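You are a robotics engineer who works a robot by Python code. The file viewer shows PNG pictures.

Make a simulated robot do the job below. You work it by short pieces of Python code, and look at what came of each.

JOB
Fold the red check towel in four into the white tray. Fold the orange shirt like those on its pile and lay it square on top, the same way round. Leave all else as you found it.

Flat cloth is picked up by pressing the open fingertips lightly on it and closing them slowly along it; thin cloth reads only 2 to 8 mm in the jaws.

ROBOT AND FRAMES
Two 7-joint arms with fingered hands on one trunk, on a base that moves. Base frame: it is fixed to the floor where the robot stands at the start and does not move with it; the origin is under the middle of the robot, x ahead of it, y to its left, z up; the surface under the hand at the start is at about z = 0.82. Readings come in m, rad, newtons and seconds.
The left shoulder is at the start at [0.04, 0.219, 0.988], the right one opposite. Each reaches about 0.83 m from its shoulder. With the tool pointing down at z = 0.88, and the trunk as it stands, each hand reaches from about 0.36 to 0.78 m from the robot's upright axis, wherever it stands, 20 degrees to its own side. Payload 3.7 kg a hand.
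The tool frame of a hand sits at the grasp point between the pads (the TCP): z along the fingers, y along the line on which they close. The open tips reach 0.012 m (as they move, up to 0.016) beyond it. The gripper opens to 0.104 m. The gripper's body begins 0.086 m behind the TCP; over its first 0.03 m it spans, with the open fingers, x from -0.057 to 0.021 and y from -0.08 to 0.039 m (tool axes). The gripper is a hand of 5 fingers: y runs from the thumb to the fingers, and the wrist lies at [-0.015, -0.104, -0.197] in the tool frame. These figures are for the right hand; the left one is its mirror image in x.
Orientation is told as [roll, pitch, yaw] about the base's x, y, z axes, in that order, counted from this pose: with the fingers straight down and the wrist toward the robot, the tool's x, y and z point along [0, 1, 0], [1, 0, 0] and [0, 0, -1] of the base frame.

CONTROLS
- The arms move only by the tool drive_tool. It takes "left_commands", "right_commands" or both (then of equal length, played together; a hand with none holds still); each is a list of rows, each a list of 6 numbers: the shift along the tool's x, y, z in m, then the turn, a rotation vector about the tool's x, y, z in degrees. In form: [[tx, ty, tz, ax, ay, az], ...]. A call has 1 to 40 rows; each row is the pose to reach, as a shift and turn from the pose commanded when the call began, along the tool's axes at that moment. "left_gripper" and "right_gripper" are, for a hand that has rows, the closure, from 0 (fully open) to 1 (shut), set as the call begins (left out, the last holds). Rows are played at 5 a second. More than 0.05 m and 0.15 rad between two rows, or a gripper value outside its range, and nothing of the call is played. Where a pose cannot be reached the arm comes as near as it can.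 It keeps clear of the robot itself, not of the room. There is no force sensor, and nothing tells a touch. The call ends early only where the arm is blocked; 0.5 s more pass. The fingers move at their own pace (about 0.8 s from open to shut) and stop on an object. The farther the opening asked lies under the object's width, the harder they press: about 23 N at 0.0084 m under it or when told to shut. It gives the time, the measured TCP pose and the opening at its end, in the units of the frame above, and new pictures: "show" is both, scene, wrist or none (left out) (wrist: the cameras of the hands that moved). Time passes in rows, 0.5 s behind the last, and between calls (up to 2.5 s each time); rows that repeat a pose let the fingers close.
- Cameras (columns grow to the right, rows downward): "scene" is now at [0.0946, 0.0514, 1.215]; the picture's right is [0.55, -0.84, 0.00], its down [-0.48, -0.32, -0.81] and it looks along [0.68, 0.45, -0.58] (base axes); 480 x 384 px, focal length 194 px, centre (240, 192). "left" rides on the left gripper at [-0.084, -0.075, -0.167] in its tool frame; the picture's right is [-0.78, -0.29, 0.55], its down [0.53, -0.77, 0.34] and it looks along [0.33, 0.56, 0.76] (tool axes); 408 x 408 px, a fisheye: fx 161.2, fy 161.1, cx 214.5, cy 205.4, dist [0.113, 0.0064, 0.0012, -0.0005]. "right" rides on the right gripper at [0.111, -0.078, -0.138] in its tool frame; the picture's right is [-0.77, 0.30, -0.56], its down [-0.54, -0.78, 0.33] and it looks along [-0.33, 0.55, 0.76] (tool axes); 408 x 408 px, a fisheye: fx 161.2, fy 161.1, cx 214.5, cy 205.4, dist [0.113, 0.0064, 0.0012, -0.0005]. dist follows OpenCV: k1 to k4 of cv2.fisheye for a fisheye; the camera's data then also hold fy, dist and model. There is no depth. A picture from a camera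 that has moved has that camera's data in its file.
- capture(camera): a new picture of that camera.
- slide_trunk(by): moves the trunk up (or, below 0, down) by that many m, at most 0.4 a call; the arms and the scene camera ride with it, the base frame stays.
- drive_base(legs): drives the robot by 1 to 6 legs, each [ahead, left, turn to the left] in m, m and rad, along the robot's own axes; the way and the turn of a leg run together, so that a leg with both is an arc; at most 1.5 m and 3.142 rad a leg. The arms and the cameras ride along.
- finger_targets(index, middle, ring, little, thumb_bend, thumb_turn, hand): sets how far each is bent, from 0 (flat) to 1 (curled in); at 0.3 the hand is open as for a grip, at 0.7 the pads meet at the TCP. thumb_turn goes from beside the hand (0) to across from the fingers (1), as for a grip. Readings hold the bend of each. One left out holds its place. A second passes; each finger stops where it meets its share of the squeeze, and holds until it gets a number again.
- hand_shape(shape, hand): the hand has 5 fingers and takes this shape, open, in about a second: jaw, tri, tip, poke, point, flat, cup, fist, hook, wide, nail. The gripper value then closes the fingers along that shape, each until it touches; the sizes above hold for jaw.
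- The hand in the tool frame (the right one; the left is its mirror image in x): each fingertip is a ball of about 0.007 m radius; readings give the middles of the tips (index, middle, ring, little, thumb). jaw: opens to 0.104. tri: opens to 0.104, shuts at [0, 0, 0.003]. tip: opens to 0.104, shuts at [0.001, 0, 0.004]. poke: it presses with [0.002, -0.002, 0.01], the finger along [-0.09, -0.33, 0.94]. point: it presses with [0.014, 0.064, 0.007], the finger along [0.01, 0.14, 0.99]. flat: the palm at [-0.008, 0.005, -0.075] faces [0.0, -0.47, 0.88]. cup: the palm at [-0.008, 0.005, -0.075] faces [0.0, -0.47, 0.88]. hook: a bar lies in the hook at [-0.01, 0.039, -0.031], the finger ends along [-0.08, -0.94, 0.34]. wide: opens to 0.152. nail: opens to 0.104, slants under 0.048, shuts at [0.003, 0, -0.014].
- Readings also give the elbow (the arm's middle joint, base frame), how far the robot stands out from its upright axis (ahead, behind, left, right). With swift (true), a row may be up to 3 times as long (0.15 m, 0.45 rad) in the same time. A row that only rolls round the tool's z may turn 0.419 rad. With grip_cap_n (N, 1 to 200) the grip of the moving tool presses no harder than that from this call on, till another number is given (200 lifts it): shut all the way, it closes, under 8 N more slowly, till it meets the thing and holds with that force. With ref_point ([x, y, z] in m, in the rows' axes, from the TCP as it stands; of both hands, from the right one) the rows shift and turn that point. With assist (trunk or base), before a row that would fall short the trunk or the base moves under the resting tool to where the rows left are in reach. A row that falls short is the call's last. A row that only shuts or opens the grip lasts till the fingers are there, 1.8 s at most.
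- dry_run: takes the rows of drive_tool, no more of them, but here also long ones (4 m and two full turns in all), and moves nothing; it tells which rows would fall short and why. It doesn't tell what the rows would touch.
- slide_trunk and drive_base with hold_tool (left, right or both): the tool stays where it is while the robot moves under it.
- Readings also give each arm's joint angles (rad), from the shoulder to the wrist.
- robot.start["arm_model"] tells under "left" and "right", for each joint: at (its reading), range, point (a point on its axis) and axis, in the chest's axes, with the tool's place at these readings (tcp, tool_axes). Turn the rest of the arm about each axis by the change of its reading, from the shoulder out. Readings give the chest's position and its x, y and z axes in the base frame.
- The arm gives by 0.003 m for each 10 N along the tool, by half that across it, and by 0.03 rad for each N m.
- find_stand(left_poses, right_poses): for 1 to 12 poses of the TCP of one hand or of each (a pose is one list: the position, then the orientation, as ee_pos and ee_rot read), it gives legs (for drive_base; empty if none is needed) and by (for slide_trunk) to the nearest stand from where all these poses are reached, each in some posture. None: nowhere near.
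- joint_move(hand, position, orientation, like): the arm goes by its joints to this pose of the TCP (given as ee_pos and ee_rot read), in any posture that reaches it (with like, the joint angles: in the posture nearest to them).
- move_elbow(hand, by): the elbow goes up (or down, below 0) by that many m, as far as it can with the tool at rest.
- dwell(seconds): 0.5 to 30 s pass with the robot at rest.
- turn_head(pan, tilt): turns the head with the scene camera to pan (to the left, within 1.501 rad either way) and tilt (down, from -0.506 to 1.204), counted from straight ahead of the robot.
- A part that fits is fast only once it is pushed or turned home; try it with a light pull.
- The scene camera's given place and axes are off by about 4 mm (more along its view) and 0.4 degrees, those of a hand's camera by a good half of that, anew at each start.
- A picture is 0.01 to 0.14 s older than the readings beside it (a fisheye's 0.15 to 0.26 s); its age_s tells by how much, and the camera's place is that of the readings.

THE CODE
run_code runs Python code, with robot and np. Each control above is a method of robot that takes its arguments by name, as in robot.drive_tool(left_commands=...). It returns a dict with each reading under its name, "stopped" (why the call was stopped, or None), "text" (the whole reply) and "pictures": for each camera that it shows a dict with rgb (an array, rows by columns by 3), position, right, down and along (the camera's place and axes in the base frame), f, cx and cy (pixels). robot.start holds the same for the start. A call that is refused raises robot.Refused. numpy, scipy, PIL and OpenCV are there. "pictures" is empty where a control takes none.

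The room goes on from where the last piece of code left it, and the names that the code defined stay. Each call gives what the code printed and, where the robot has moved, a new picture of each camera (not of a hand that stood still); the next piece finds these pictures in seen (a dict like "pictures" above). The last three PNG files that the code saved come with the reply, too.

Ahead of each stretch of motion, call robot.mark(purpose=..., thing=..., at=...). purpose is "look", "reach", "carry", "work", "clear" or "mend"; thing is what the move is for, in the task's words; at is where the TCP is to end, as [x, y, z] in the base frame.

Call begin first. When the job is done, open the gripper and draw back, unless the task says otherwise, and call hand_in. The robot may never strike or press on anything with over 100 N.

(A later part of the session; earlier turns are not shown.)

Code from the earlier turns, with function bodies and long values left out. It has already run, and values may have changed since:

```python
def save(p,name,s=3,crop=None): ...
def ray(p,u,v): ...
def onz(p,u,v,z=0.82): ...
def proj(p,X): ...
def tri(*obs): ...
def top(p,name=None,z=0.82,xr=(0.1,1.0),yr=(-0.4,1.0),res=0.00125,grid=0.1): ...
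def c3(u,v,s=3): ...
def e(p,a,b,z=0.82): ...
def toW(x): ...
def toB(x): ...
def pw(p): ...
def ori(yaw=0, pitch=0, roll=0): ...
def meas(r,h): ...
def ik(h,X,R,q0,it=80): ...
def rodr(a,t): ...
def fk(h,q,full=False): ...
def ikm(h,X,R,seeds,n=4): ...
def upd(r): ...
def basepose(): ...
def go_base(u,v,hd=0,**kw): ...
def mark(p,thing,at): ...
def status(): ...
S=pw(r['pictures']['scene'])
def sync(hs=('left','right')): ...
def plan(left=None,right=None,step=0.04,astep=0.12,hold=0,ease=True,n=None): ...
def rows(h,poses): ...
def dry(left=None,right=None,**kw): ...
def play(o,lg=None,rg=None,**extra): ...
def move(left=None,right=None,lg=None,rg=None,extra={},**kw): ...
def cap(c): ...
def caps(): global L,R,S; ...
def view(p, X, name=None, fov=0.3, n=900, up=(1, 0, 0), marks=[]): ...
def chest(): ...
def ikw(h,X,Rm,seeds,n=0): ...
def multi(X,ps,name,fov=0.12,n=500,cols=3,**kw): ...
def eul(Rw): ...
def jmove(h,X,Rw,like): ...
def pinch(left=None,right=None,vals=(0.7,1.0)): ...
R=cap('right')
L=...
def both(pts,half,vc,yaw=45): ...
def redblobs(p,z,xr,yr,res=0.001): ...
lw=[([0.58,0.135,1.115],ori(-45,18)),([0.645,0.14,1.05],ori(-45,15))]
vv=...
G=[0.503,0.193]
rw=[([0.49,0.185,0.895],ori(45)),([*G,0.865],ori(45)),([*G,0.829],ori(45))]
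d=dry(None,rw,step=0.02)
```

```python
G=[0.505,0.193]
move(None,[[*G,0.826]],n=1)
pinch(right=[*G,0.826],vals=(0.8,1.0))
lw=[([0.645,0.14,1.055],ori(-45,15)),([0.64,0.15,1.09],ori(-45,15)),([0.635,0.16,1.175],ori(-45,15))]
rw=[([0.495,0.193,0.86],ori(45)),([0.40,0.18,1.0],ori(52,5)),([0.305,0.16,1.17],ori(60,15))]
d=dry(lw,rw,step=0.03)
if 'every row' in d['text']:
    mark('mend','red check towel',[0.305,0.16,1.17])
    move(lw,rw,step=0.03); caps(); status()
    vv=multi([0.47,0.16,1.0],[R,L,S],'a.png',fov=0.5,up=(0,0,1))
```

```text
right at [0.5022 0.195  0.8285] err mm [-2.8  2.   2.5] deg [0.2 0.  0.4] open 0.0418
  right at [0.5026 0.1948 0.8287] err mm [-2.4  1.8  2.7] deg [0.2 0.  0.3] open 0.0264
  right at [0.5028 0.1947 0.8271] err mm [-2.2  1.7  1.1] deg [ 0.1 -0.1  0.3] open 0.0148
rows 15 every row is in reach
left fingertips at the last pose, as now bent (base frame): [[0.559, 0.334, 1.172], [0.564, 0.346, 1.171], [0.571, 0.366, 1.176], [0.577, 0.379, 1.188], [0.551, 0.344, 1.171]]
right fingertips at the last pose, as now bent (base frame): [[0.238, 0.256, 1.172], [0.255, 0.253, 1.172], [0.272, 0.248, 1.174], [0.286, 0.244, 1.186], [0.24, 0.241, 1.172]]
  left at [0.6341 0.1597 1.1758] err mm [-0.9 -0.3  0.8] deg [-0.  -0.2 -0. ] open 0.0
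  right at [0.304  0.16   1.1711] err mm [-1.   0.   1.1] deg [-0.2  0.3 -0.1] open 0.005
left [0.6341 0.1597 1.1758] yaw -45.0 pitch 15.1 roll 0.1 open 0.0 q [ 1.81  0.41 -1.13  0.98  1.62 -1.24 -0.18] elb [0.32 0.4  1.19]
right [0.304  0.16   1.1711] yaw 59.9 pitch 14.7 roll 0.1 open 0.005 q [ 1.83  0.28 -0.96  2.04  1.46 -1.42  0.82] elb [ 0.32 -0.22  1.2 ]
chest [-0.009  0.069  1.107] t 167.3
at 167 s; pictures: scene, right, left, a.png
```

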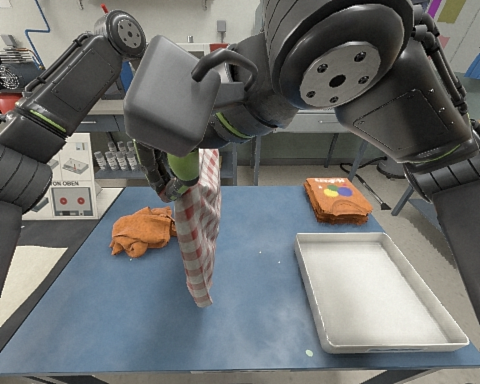

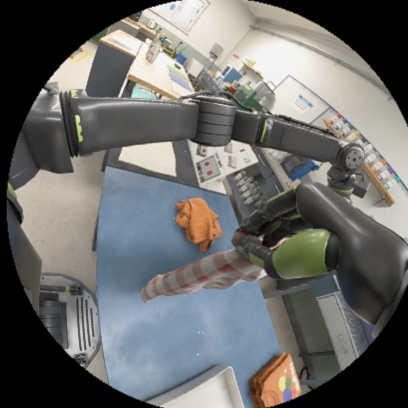

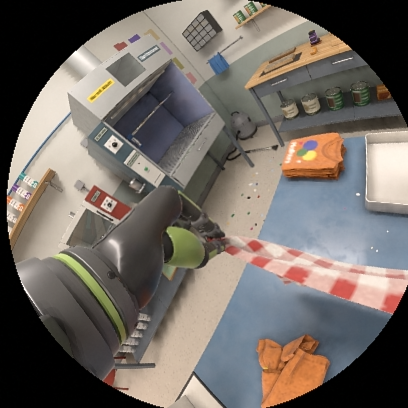

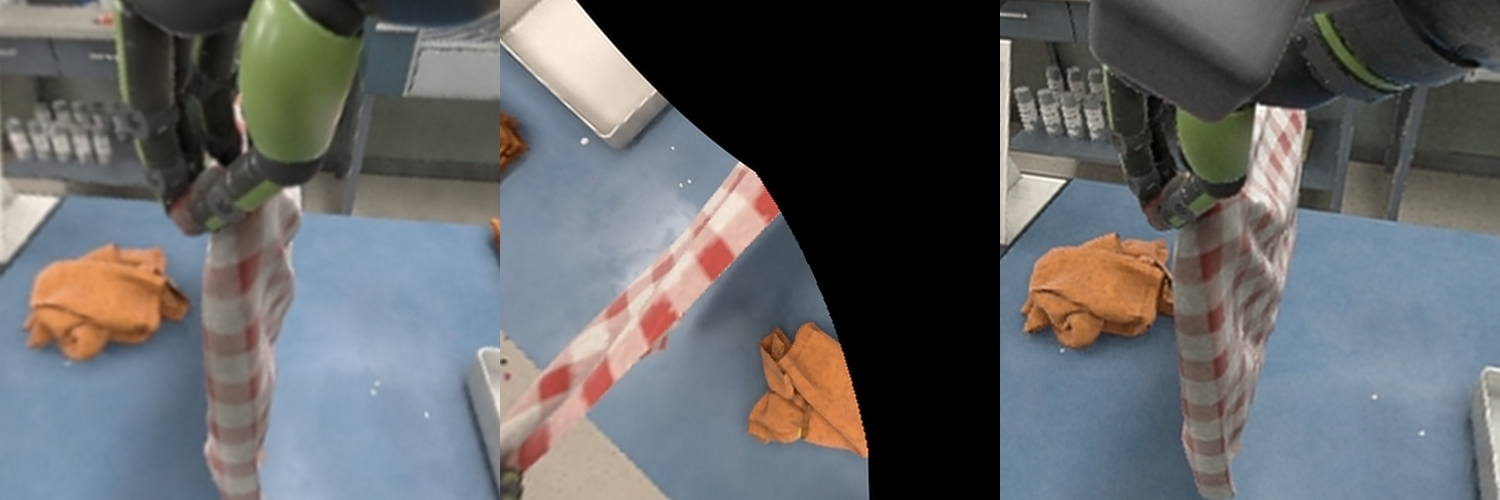

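```python
pts=[(0.205,1.165,15),(0.215,1.15,15),(0.185,1.115,15),(0.115,1.06,12),(0.04,1.0,8),(-0.04,0.945,5)]
lw=[([0.645,v,z+0.003],ori(-45,p)) for v,z,p in pts]; rw=[([0.30,v,z],ori(60+(15-p)*1.0,p-5)) for v,z,p in pts]
d=dry(lw,rw,step=0.022)
if 'every row' in d['text']:
    mark('work','red check towel',lw[-1][0])
    move(lw,rw,step=0.022); caps(); status()
    kw=dict(xr=(0.22,0.72),yr=(-0.12,0.3),res=0.0006,grid=0.05)
    top(S,'c.png',z=0.823,**kw);top(L,'a.png',z=0.825,**kw);top(R,'b.png',z=0.821,**kw)
```

```text
rows 20 every row is in reach
left fingertips at the last pose, as now bent (base frame): [[0.628, 0.147, 0.945], [0.632, 0.159, 0.944], [0.641, 0.178, 0.949], [0.648, 0.19, 0.961], [0.621, 0.156, 0.945]]
right fingertips at the last pose, as now bent (base frame): [[0.293, 0.063, 0.942], [0.308, 0.061, 0.942], [0.325, 0.054, 0.946], [0.339, 0.055, 0.958], [0.296, 0.048, 0.946]]
  left at [ 0.6436 -0.0426  0.9494] err mm [-1.4 -2.6  1.4] deg [-0.1 -0.1 -0.1] open 0.0
  right at [ 0.3002 -0.041   0.9466] err mm [ 0.2 -1.   1.6] deg [ 0.2 -0.3  0.2] open 0.005
left [ 0.6436 -0.0426  0.9494] yaw -45.1 pitch 5.1 roll 0.0 open 0.0 q [ 1.59 -0.07 -1.45  0.7   1.51 -0.92 -0.02] elb [0.34 0.24 1.12]
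right [ 0.3002 -0.041   0.9466] yaw 70.2 pitch 0.3 roll -0.2 open 0.005 q [ 1.29  1.04 -1.09  2.44  1.56 -1.19  0.15] elb [ 0.2  -0.42  1.07]
chest [-0.009  0.066  1.107] t 173.3
at 173 s; pictures: scene, right, left, c.png, a.png, b.png
```

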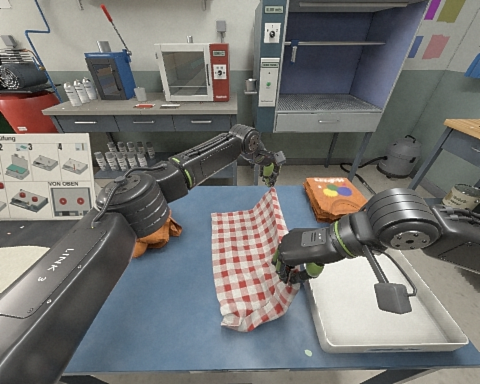

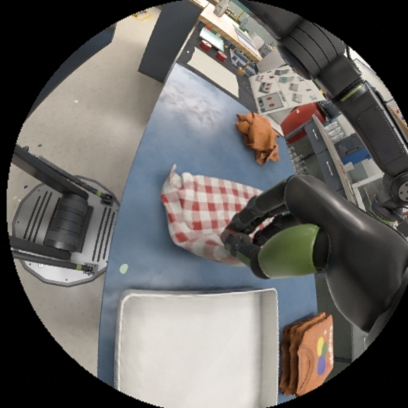

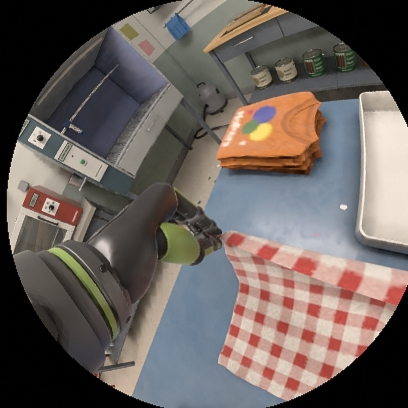

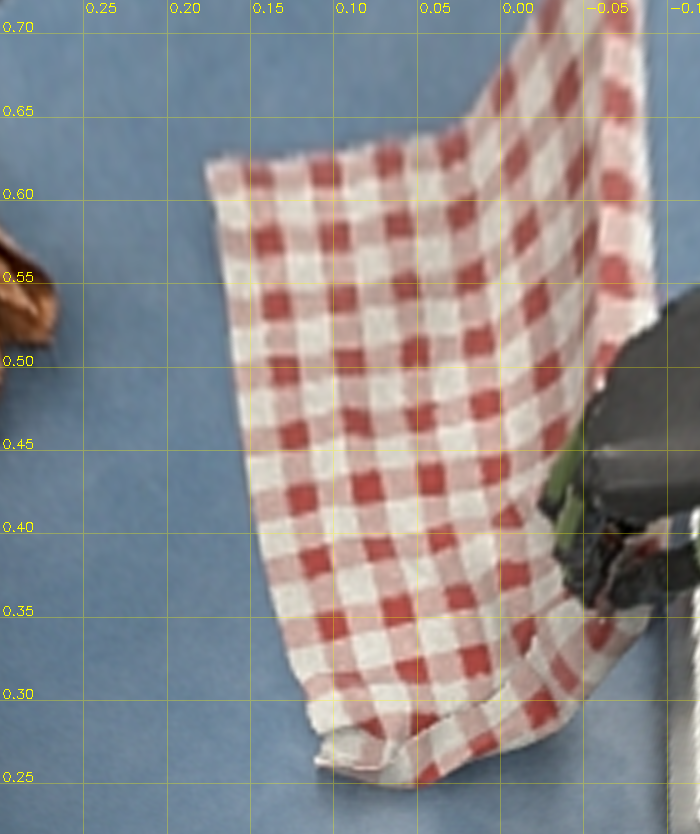

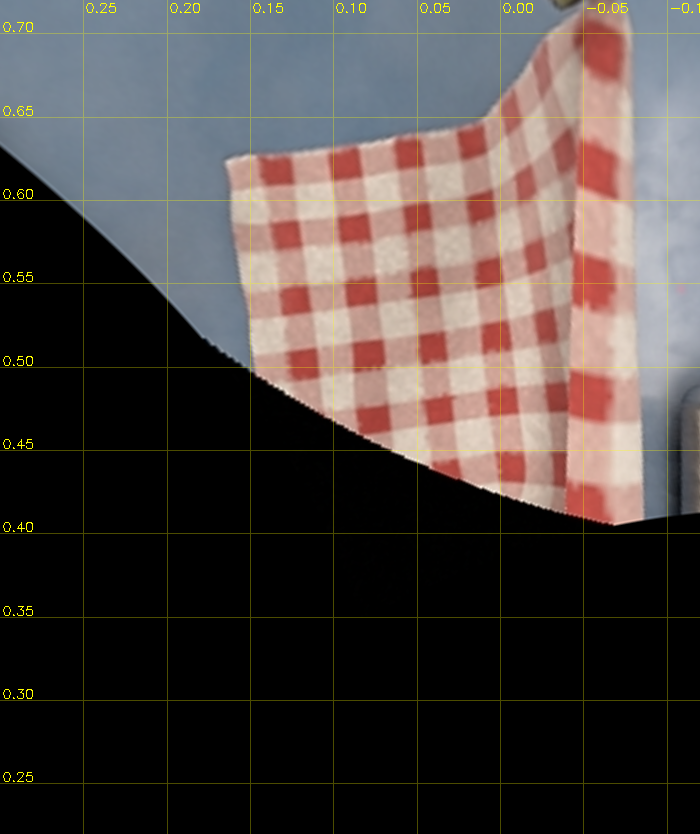

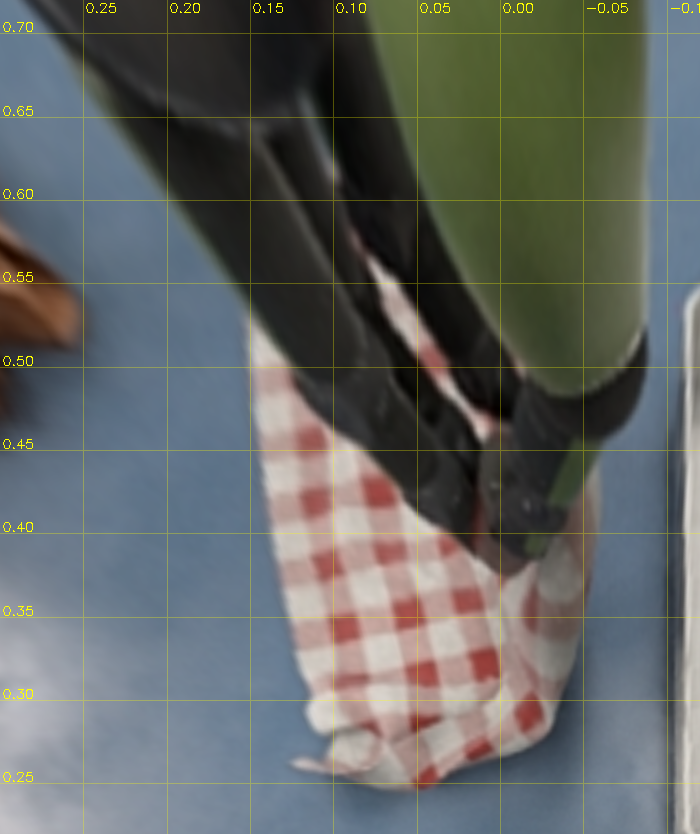

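```python
vv=multi([0.28,0.06,0.835],[R,S],'a.png',fov=0.2,n=750,cols=2,up=(1,0,0))
print(redblobs(S,0.823,(0.24,0.65),(0.0,0.18))[:,:2].tolist())
```

```text
[[0.537, 0.134], [0.576, 0.14], [0.345, 0.1], [0.383, 0.11], [0.421, 0.119], [0.459, 0.123], [0.498, 0.129], [0.578, 0.099], [0.615, 0.105], [0.354, 0.062], [0.391, 0.073], [0.427, 0.08], [0.467, 0.086], [0.504, 0.09], [0.54, 0.095], [0.585, 0.061], [0.623, 0.067], [0.255, 0.043], [0.287, 0.047], [0.318, 0.052], [0.361, 0.024], [0.397, 0.035], [0.432, 0.041], [0.469, 0.048], [0.508, 0.051], [0.547, 0.056], [0.592, 0.023], [0.63, 0.028], [0.273, 0.01], [0.324, 0.015], [0.438, 0.005], [0.477, 0.009], [0.515, 0.013], [0.554, 0.017]]
at 173 s; pictures: a.png
```

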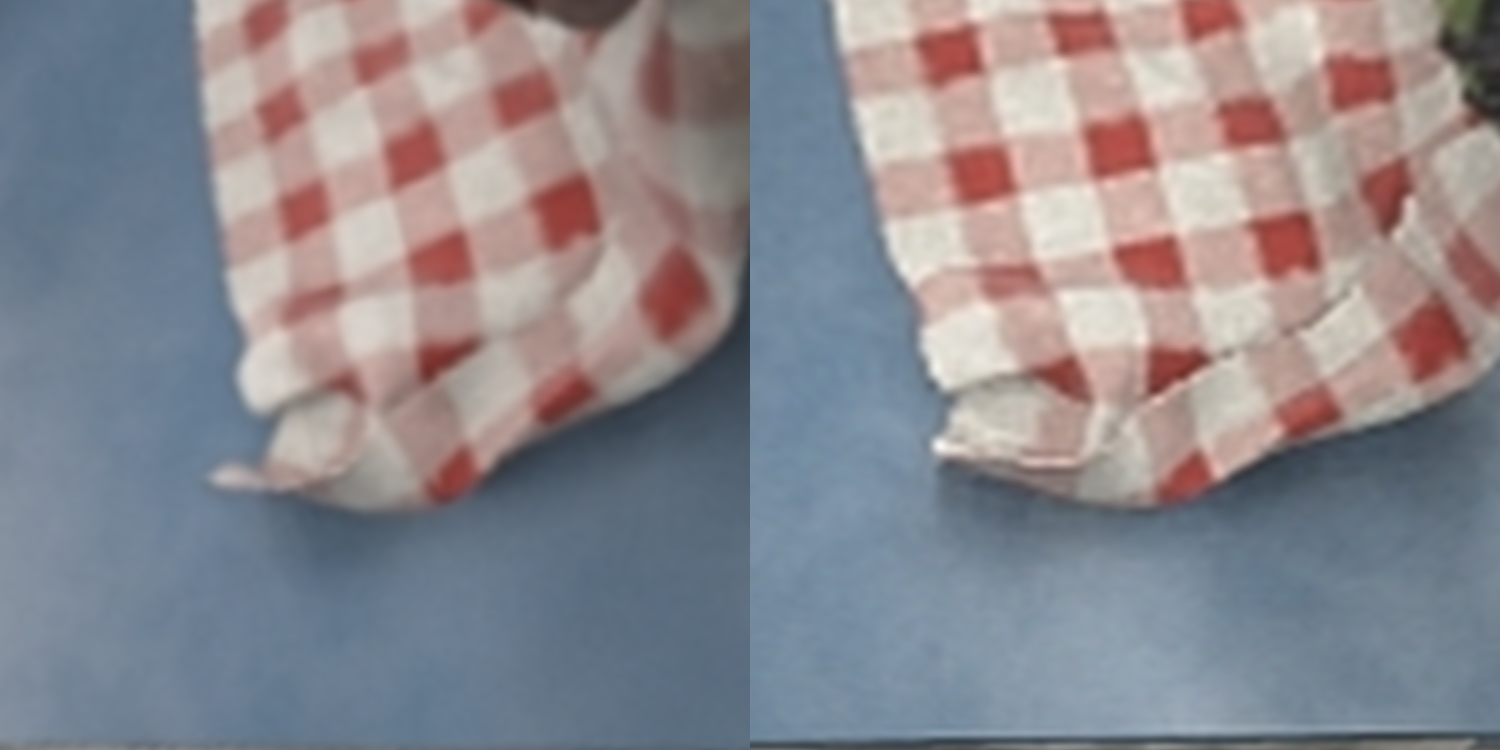

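```python
lw=[([0.655,0.06,1.03],ori(-45,15)),([0.665,0.16,1.12],ori(-45,22)),([0.668,0.21,1.175],ori(-45,25))]
rw=[([0.298,0.04,1.025],ori(68,3)),([0.295,0.125,1.115],ori(64,8)),([0.295,0.17,1.17],ori(62,8))]
d=dry(lw,rw,step=0.028)
if 'every row' in d['text']:
    mark('mend','red check towel',lw[-1][0])
    move(lw,rw,step=0.028); caps(); status()
    save(S,'c.png',3); save(L,'a.png',2); save(R,'b.png',2)
```

```text
rows 14 every row is in reach
left fingertips at the last pose, as now bent (base frame): [[0.577, 0.39, 1.173], [0.574, 0.41, 1.172], [0.588, 0.424, 1.176], [0.591, 0.438, 1.187], [0.57, 0.4, 1.17]]
right fingertips at the last pose, as now bent (base frame): [[0.228, 0.262, 1.168], [0.242, 0.258, 1.168], [0.258, 0.249, 1.171], [0.271, 0.246, 1.183], [0.228, 0.247, 1.171]]
  left at [0.663  0.2076 1.1764] err mm [-5.  -2.4  1.4] deg [-0.2  0.2 -0.6] open 0.0
  right at [0.2992 0.171  1.1712] err mm [4.2 1.  1.2] deg [-0.1 -0.3  0.1] open 0.0048
left [0.663  0.2076 1.1764] yaw -45.5 pitch 25.0 roll -0.3 open 0.0 q [ 1.76  0.52 -1.13  0.95  1.77 -1.08 -0.37] elb [0.31 0.43 1.17]
right [0.2992 0.171  1.1712] yaw 62.1 pitch 8.0 roll -0.3 open 0.0048 q [ 1.9   0.22 -1.01  1.92  1.58 -1.44  0.74] elb [ 0.32 -0.2   1.22]
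chest [-0.009  0.07   1.107] t 176.7
at 177 s; pictures: scene, right, left, c.png, a.png, b.png
```

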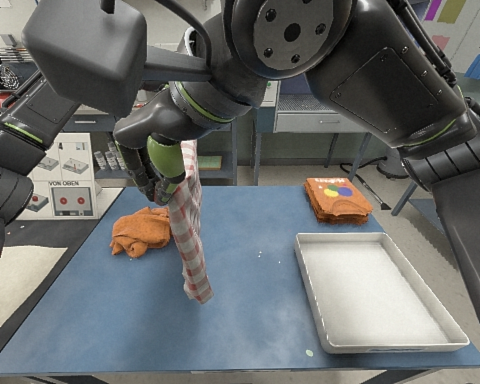

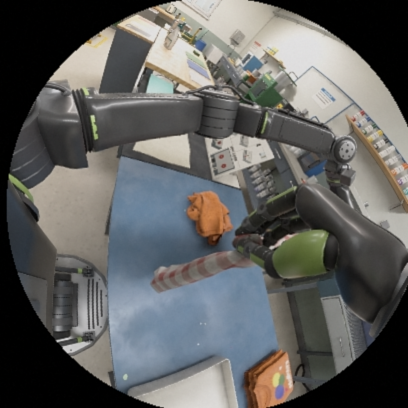

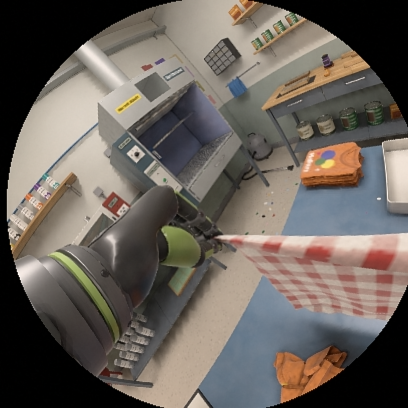

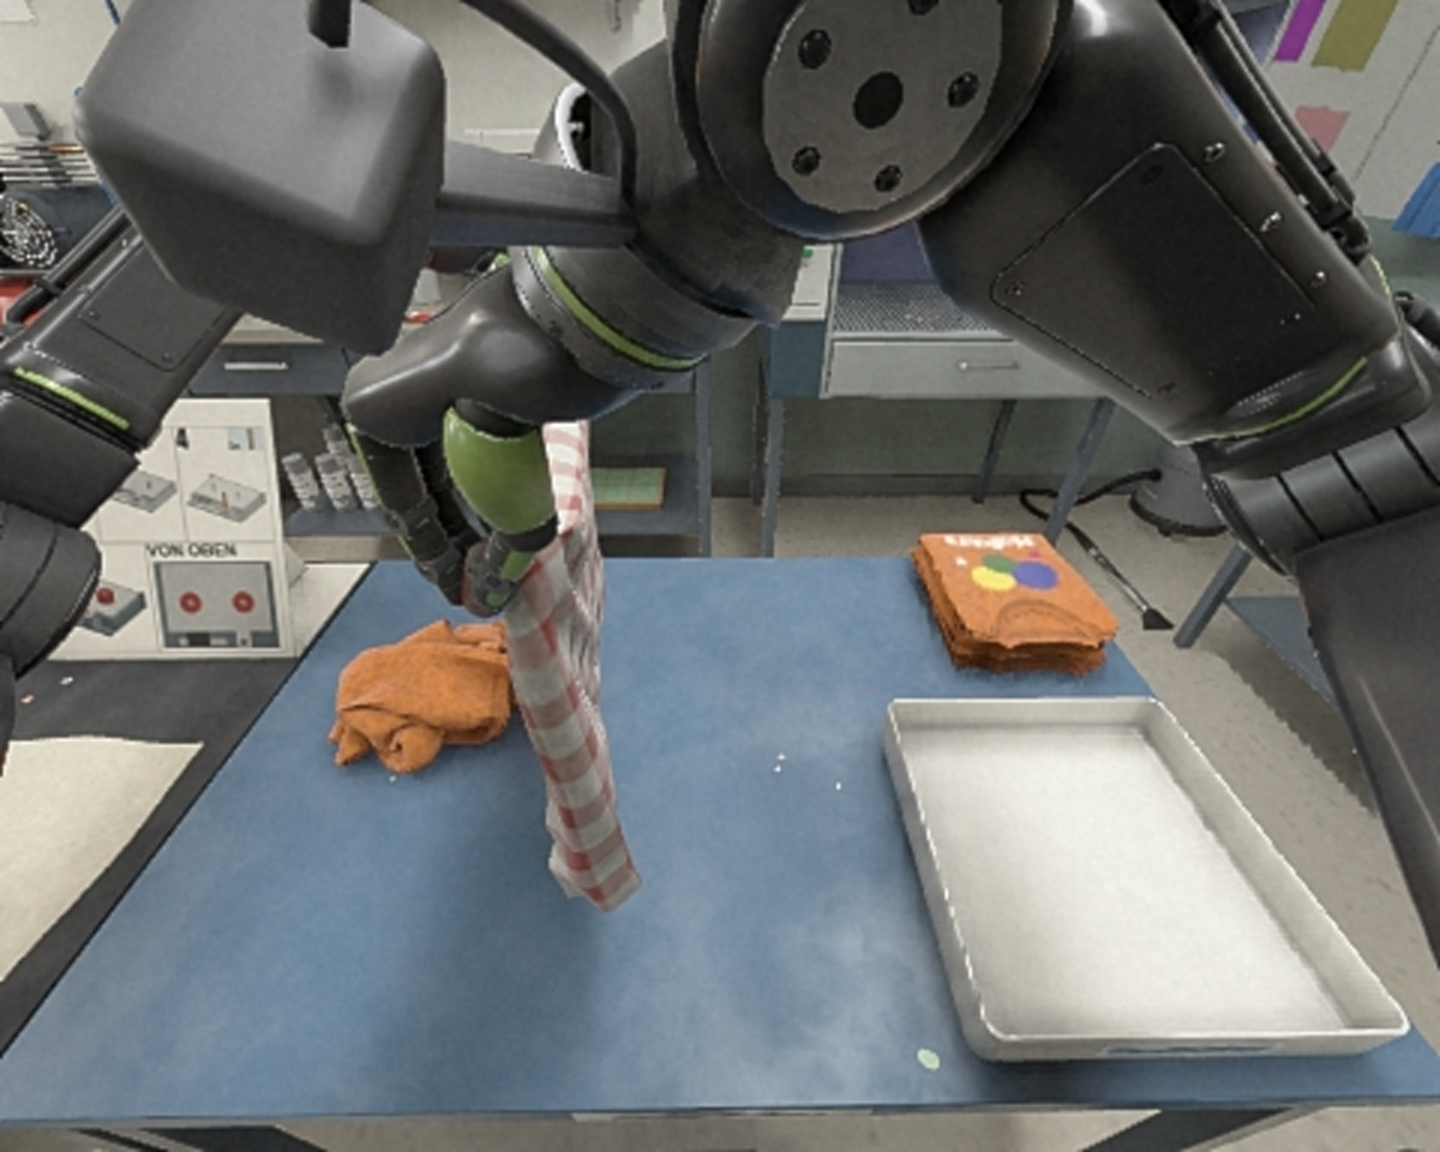

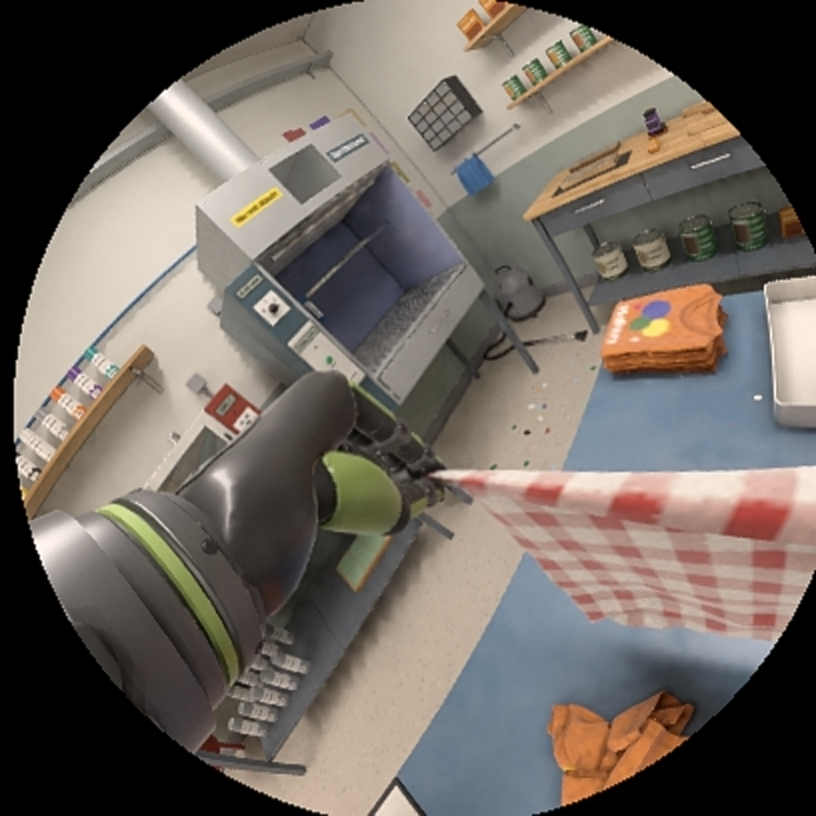

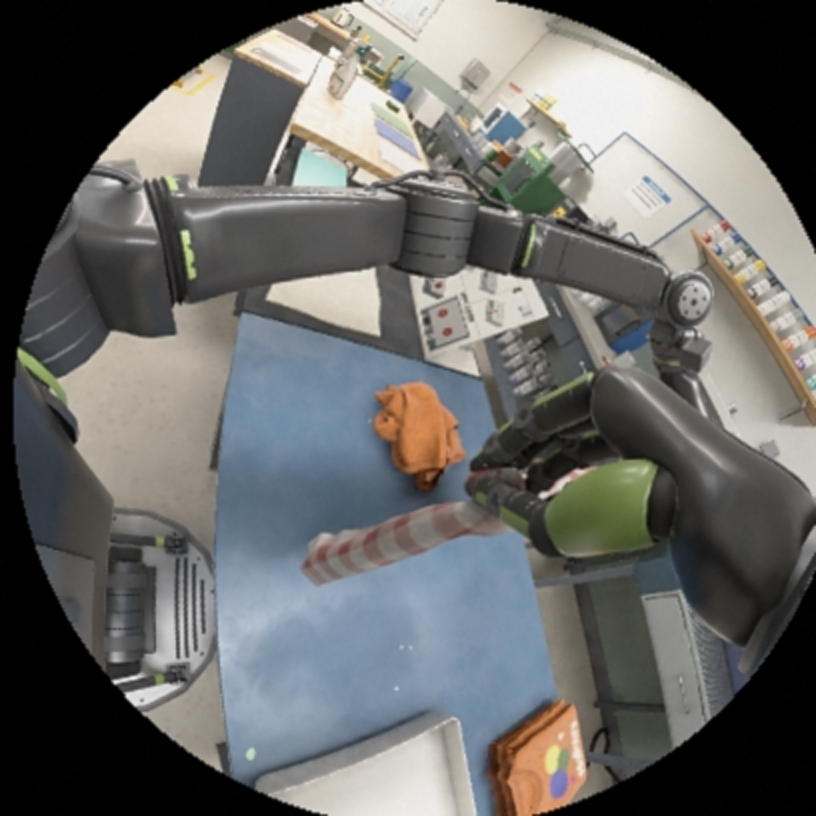

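```python
pts=[(0.15,1.17,20),(0.0,1.165,18),(-0.03,1.15,15),(0.005,1.112,15),(0.075,1.05,12),(0.145,0.975,8),(0.20,0.895,5)]
lw=[([0.648,v,z+0.003],ori(-45,p)) for v,z,p in pts]; rw=[([0.302,v,z],ori(66,max(p-10,0))) for v,z,p in pts]
d=dry(lw,rw,step=0.028)
if 'every row' in d['text']:
    mark('mend','red check towel',lw[-1][0])
    move(lw,rw,step=0.028)
    move(None,[[0.302,0.205,0.885]],rg=0.55,n=2)
    move(None,[([0.31,0.17,0.95],ori(62)),([0.47,0.0,0.97],ori(52)),([0.60,-0.07,0.94],ori(48))])
    caps(); status()
    kw=dict(xr=(0.22,0.75),yr=(-0.15,0.3),res=0.0006,grid=0.05)
    top(S,'c.png',z=0.823,**kw);top(R,'b.png',z=0.821,**kw)
```

```text
rows 23 every row is in reach
left fingertips at the last pose, as now bent (base frame): [[0.56, 0.375, 0.894], [0.558, 0.395, 0.897], [0.573, 0.408, 0.899], [0.58, 0.42, 0.911], [0.553, 0.386, 0.895]]
right fingertips at the last pose, as now bent (base frame): [[0.223, 0.292, 0.892], [0.239, 0.292, 0.891], [0.256, 0.284, 0.894], [0.269, 0.281, 0.908], [0.226, 0.278, 0.896]]
  left at [0.6477 0.1999 0.8983] err mm [-0.3 -0.1  0.3] deg [-0.3 -0.  -0. ] open 0.0
  right at [0.3    0.2006 0.8957] err mm [-2.   0.6  0.7] deg [-0.2  0.1  0.2] open 0.0046
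  right at [0.3    0.2059 0.8859] err mm [-2.   0.9  0.9] deg [-0.2  0.1  0.3] open 0.0396
  right at [ 0.5986 -0.0681  0.9401] err mm [-1.4  1.9  0.1] deg [-0.2  0.1  0.4] open 0.0466
left [0.6479 0.1989 0.8987] yaw -45.0 pitch 5.2 roll -0.1 open 0.0 q [ 1.46  0.53 -1.43  1.1   1.65 -0.89 -0.3 ] elb [0.31 0.43 1.08]
right [ 0.5986 -0.0681  0.9401] yaw 48.4 pitch -0.2 roll -0.1 open 0.0466 q [ 1.4   0.6  -1.17  1.3   1.47 -1.19 -0.2 ] elb [ 0.3  -0.31  1.07]
chest [-0.008  0.068  1.107] t 188.8
at 189 s; pictures: scene, right, left, c.png, b.png
```

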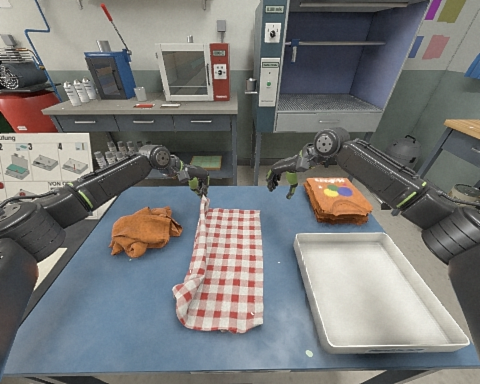

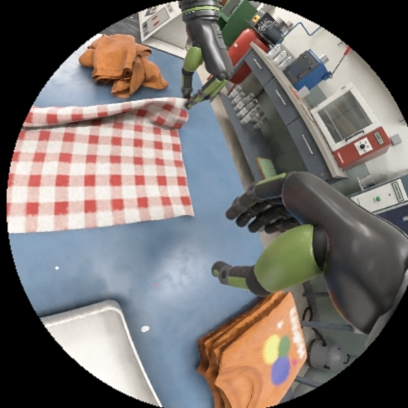

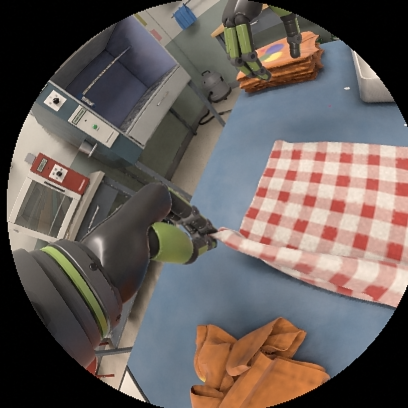

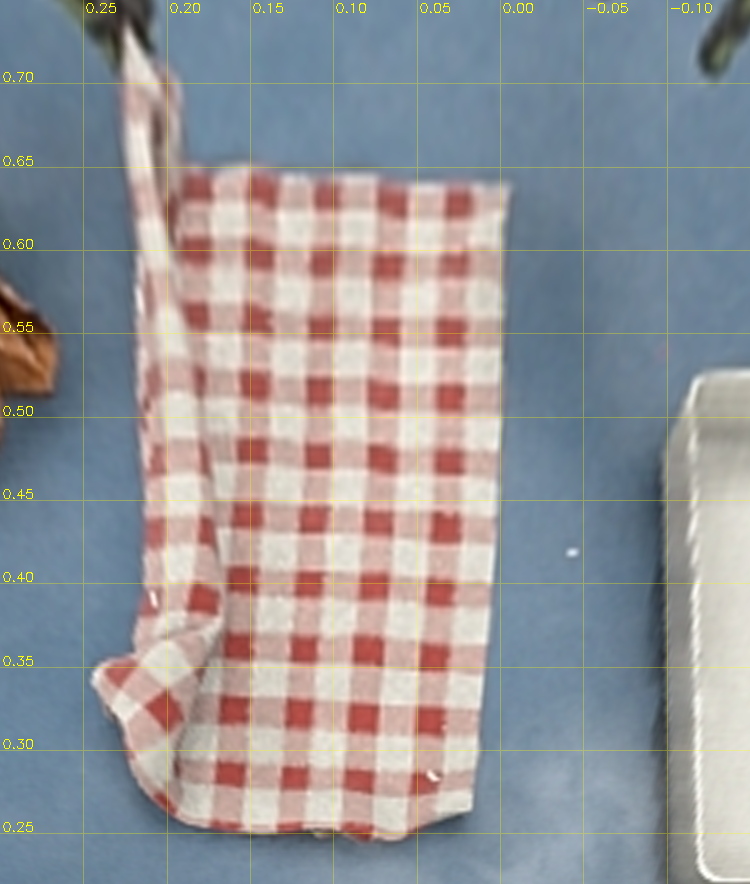

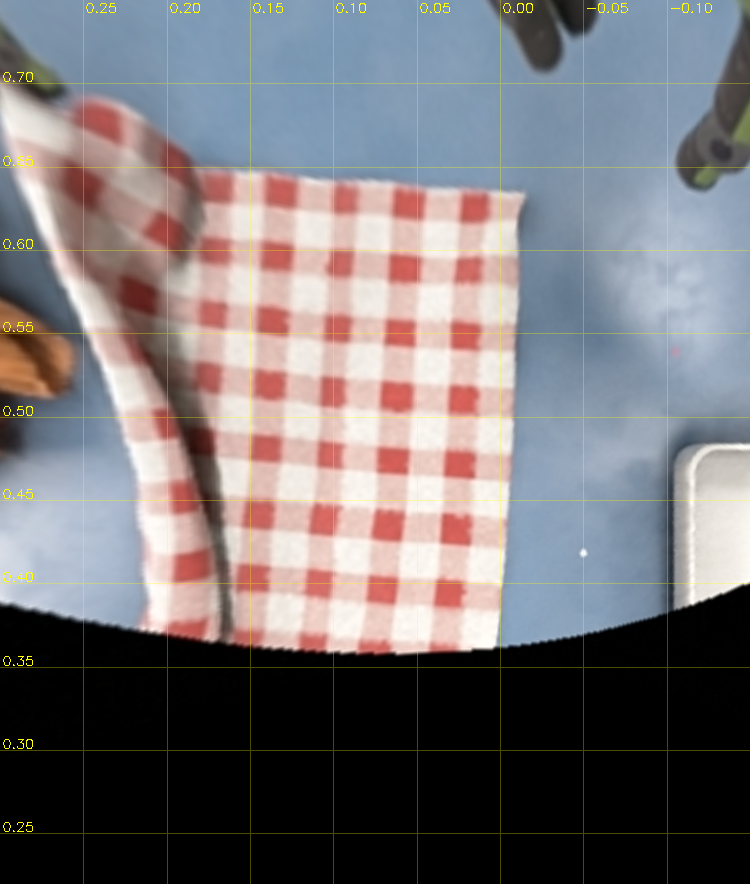

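```python
G=[0.618,0.001]
mark('reach','red check towel',[*G,0.827])
move(None,[([*G,0.87],ori(45)),([*G,0.827],ori(45))],rg=0.62,step=0.022)
R=cap('right'); view(R,[*G,0.83],'a.png',fov=0.14,up=(0,0,1),n=500,marks=[[*G,0.822]]);
pinch(right=[*G,0.8265],vals=(0.8,1.0))
mark('work','red check towel',[0.60,-0.02,0.89])
move([[0.645,0.2,0.90],[0.615,0.205,0.91]],[[G[0],G[1]-0.002,0.85],[0.605,-0.035,0.905]],step=0.02)
caps(); multi([0.605,-0.03,0.89],[R,L,S],'b.png',fov=0.2,up=(0,0,1));multi([0.615,0.2,0.89],[R,L,S],'c.png',fov=0.2,up=(0,0,1));
```

```text
right at [0.6166 0.0041 0.8288] err mm [-1.4  3.1  1.8] deg [0.  0.2 0.4] open 0.0388
  right at [0.617  0.0042 0.8285] err mm [-1.   3.2  2. ] deg [0.2 0.2 0.3] open 0.0236
  right at [0.6165 0.0035 0.8274] err mm [-1.5  2.5  0.9] deg [-0.1  0.3  0.3] open 0.0116
  left at [0.6156 0.2042 0.9103] err mm [ 0.6 -0.8  0.3] deg [-0.2  0.1  0. ] open 0.0
  right at [ 0.6034 -0.0334  0.9051] err mm [-1.6  1.6  0.1] deg [-0.   0.4  0.2] open 0.0
at 195 s; pictures: scene, right, left, a.png, b.png, c.png
```

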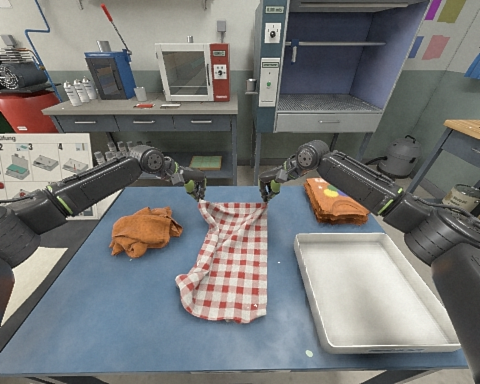

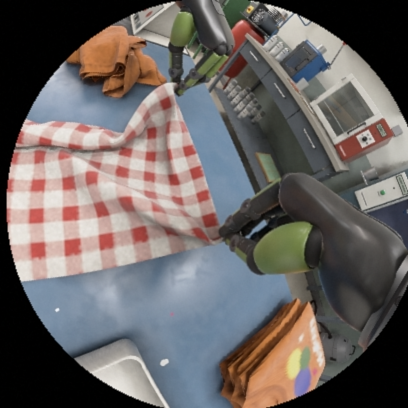

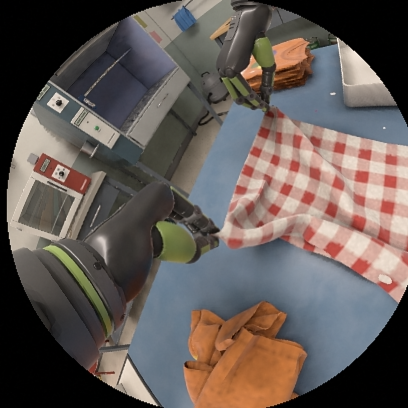

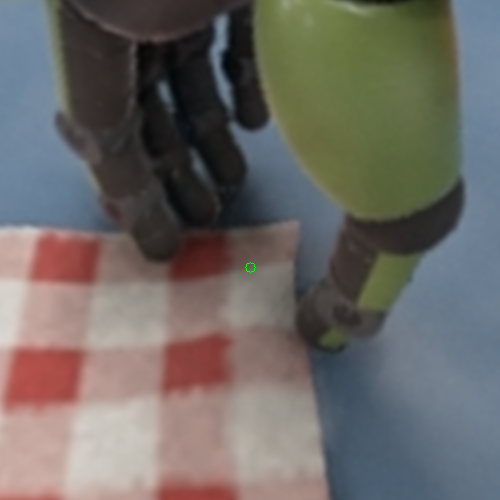

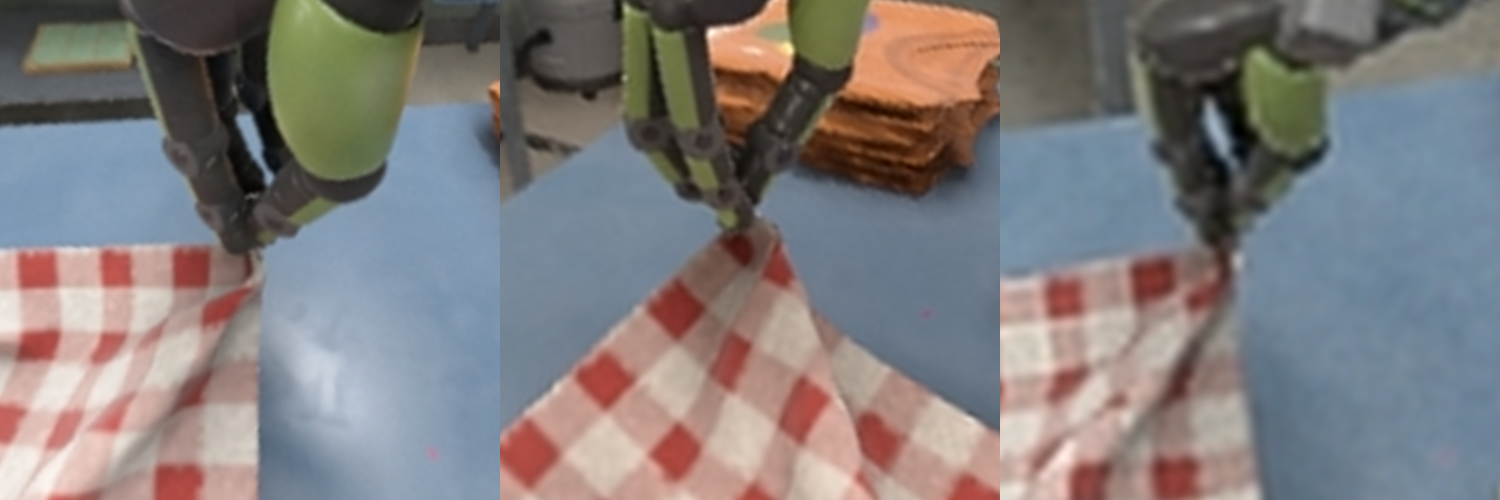

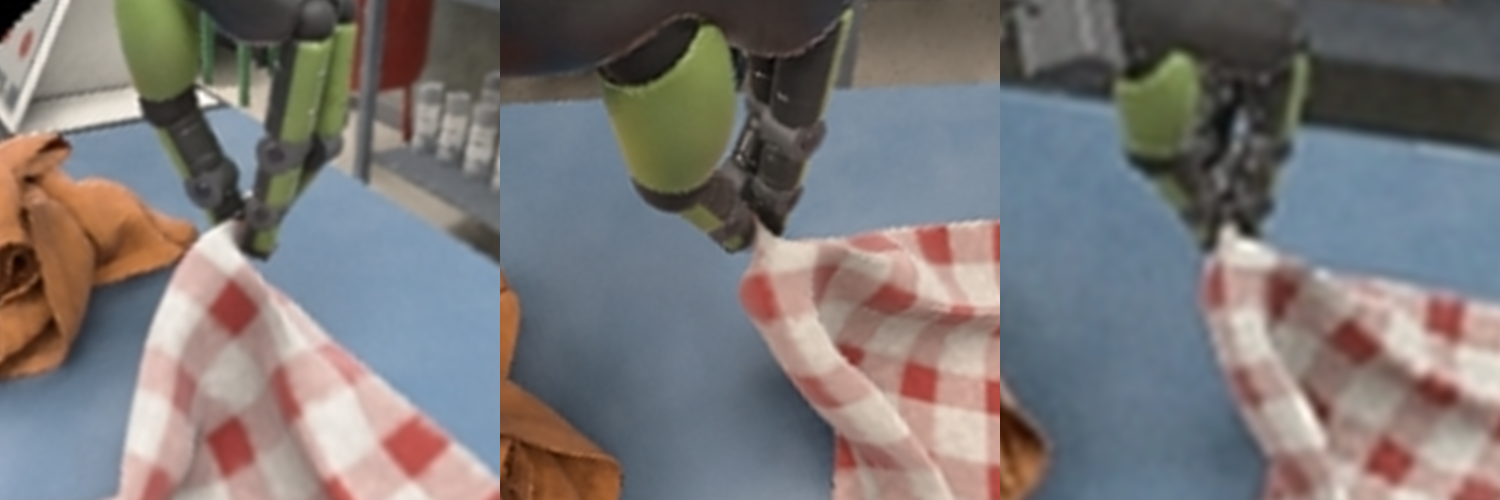

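```python
sync()
lw,rw=both([(0.57,1.02,15),(0.58,1.16,28),(0.645,1.275,35)],0.13,0.085)
d=dry(lw,rw,step=0.032)
if 'every row' in d['text']:
    mark('work','red check towel',lw[-1][0])
    move(lw,rw,step=0.032); caps()
    view(S,[0.64,0.085,1.06],'c.png',fov=0.5,up=(0,0,1),n=900)
    multi([0.64,0.085,1.06],[L,R],'a.png',fov=0.55,n=700,cols=2,up=(0,0,1));
```

```text
rows 14 every row is in reach
left fingertips at the last pose, as now bent (base frame): [[0.553, 0.387, 1.274], [0.551, 0.406, 1.271], [0.563, 0.421, 1.275], [0.565, 0.436, 1.286], [0.547, 0.397, 1.269]]
right fingertips at the last pose, as now bent (base frame): [[0.627, 0.158, 1.275], [0.641, 0.15, 1.276], [0.653, 0.135, 1.275], [0.663, 0.124, 1.286], [0.63, 0.148, 1.277]]
  left at [0.6435 0.215  1.2754] err mm [-1.5 -0.   0.4] deg [ 0.2 -0.2 -0.2] open 0.0
  right at [ 0.6436 -0.0443  1.2744] err mm [-1.4  0.7 -0.6] deg [-0.1 -0.3  0.2] open 0.0
at 199 s; pictures: scene, right, left, c.png, a.png
```

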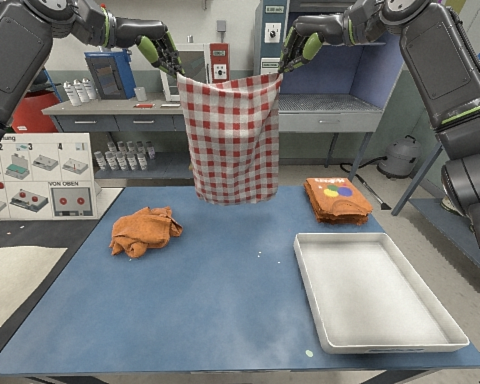

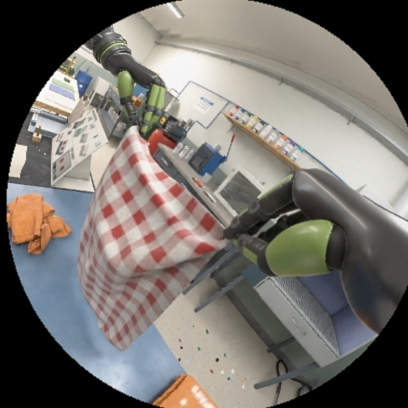

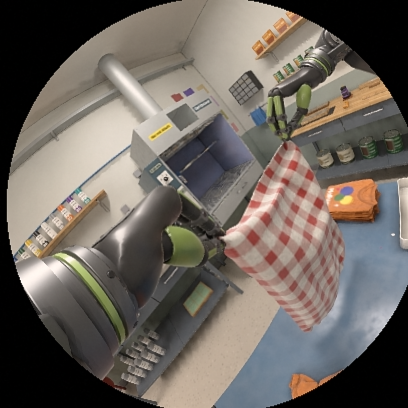

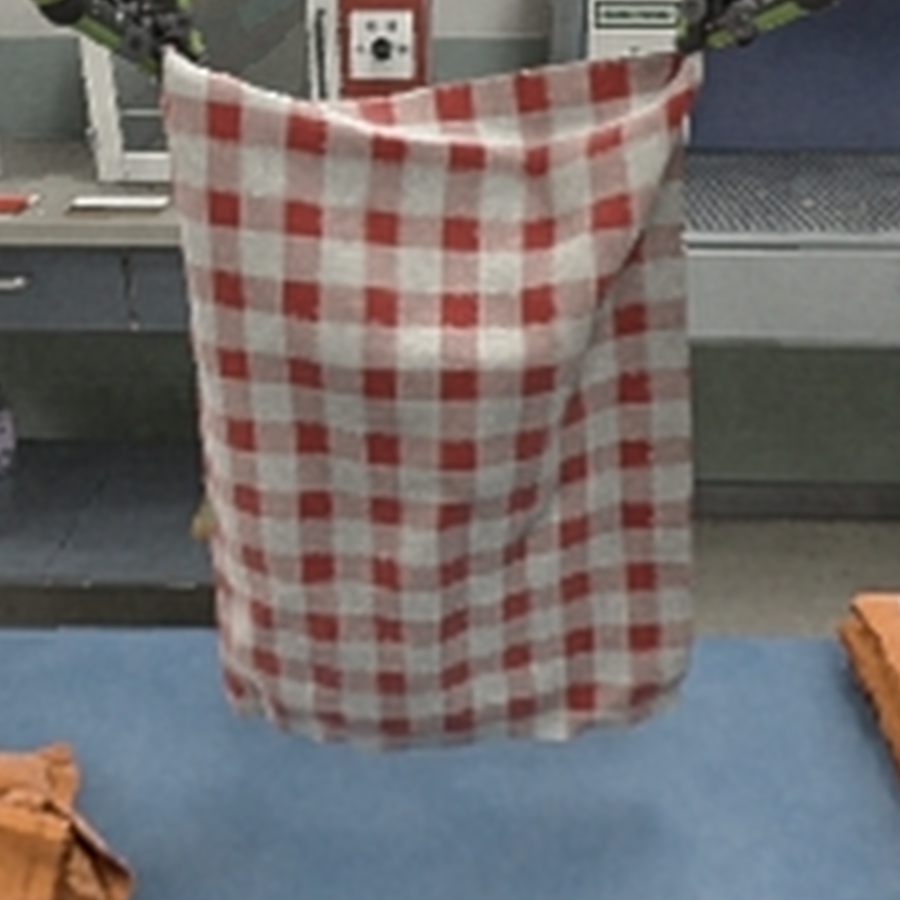

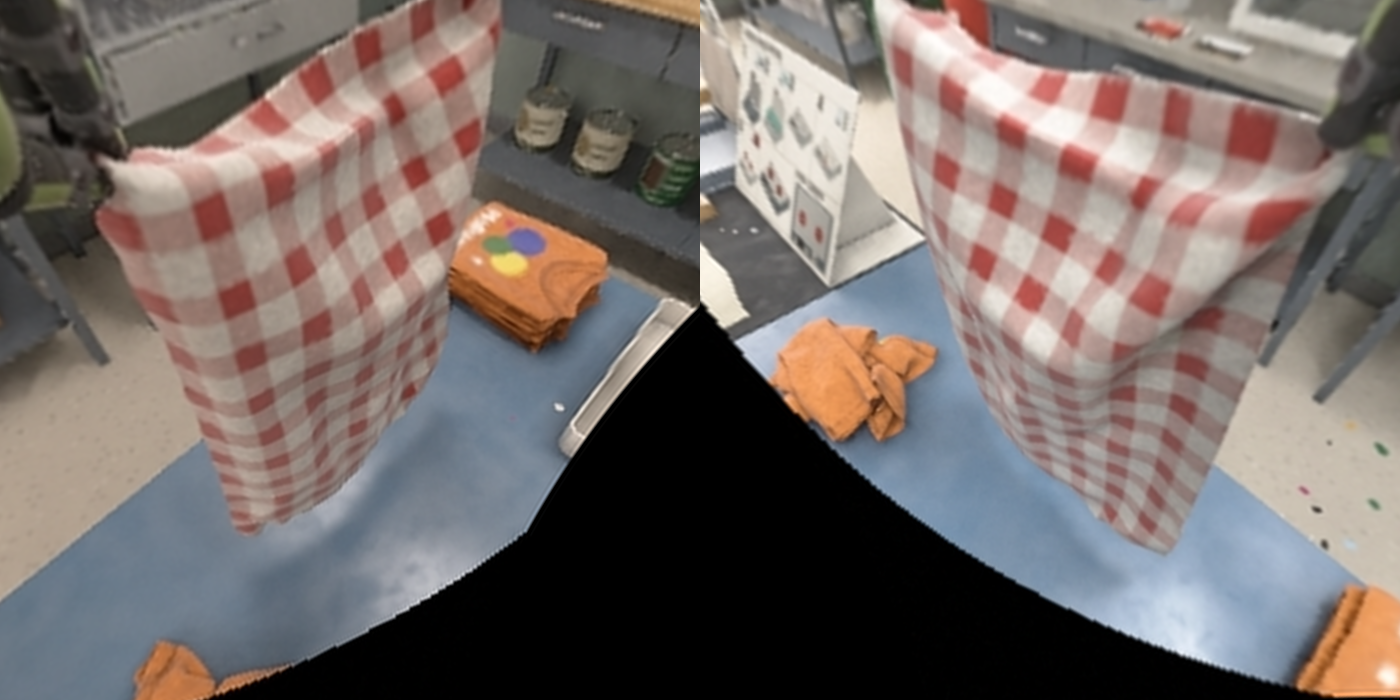

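```python
lw,rw=both([(0.648,1.262,35),(0.61,1.225,35),(0.53,1.16,30),(0.44,1.075,25),(0.335,0.98,12)],0.139,0.088)
lw[-1]=(lw[-1][0],ori(-55,8)); rw[-1]=(rw[-1][0],ori(55,8))
d=dry(lw,rw,step=0.028)
if 'every row' in d['text']:
    mark('work','red check towel',[0.285,0.227,0.98])
    move(lw,rw,step=0.028)
    go_base(-0.065,0.067,0); sync(); status(); caps()
    top(S,'c.png',z=0.823,xr=(0.3,0.7),yr=(-0.15,0.3),res=0.0004,grid=0.05);
    print(redblobs(S,0.823,(0.40,0.68),(-0.1,0.27))[:,:2].tolist())
```

```text
rows 18 every row is in reach
left fingertips at the last pose, as now bent (base frame): [[0.252, 0.308, 0.975], [0.253, 0.327, 0.977], [0.269, 0.339, 0.979], [0.278, 0.35, 0.991], [0.247, 0.319, 0.975]]
right fingertips at the last pose, as now bent (base frame): [[0.331, 0.058, 0.975], [0.348, 0.055, 0.975], [0.362, 0.043, 0.979], [0.376, 0.038, 0.991], [0.338, 0.053, 0.98]]
  left at [0.3332 0.2268 0.9787] err mm [-1.8 -0.2 -1.3] deg [-0.1 -0.2 -0.2] open 0.0
  right at [ 0.3331 -0.0496  0.9787] err mm [-1.9  1.4 -1.3] deg [-0.  -0.2  0.1] open 0.0
base [-0.061  0.066 -0.001]
left [0.2823 0.2254 0.9792] yaw -55.4 pitch 8.3 roll 0.1 open 0.0 q [ 1.53  1.33 -1.3   2.42  1.62 -0.95  0.17] elb [0.07 0.59 1.11]
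right [ 0.2813 -0.0515  0.9789] yaw 54.8 pitch 8.1 roll -0.2 open 0.0 q [ 1.28  1.13 -1.01  2.44  1.45 -1.11  0.36] elb [ 0.12 -0.43  1.08]
chest [-0.063  0.068  1.108] t 207.0
[[0.436, 0.25], [0.512, 0.257], [0.403, 0.21], [0.438, 0.212], [0.515, 0.219], [0.405, 0.172], [0.442, 0.175], [0.48, 0.178], [0.518, 0.181], [0.406, 0.133], [0.443, 0.136], [0.482, 0.139], [0.521, 0.142], [0.448, 0.098], [0.487, 0.101], [0.524, 0.103], [0.408, 0.094], [0.449, 0.059], [0.488, 0.062], [0.527, 0.064], [0.41, 0.056], [0.452, 0.02], [0.49, 0.022], [0.53, 0.026], [0.412, 0.017], [0.492, -0.017], [0.532, -0.015], [0.413, -0.023], [0.453, -0.02]]
at 207 s; pictures: scene, right, left, c.png
```

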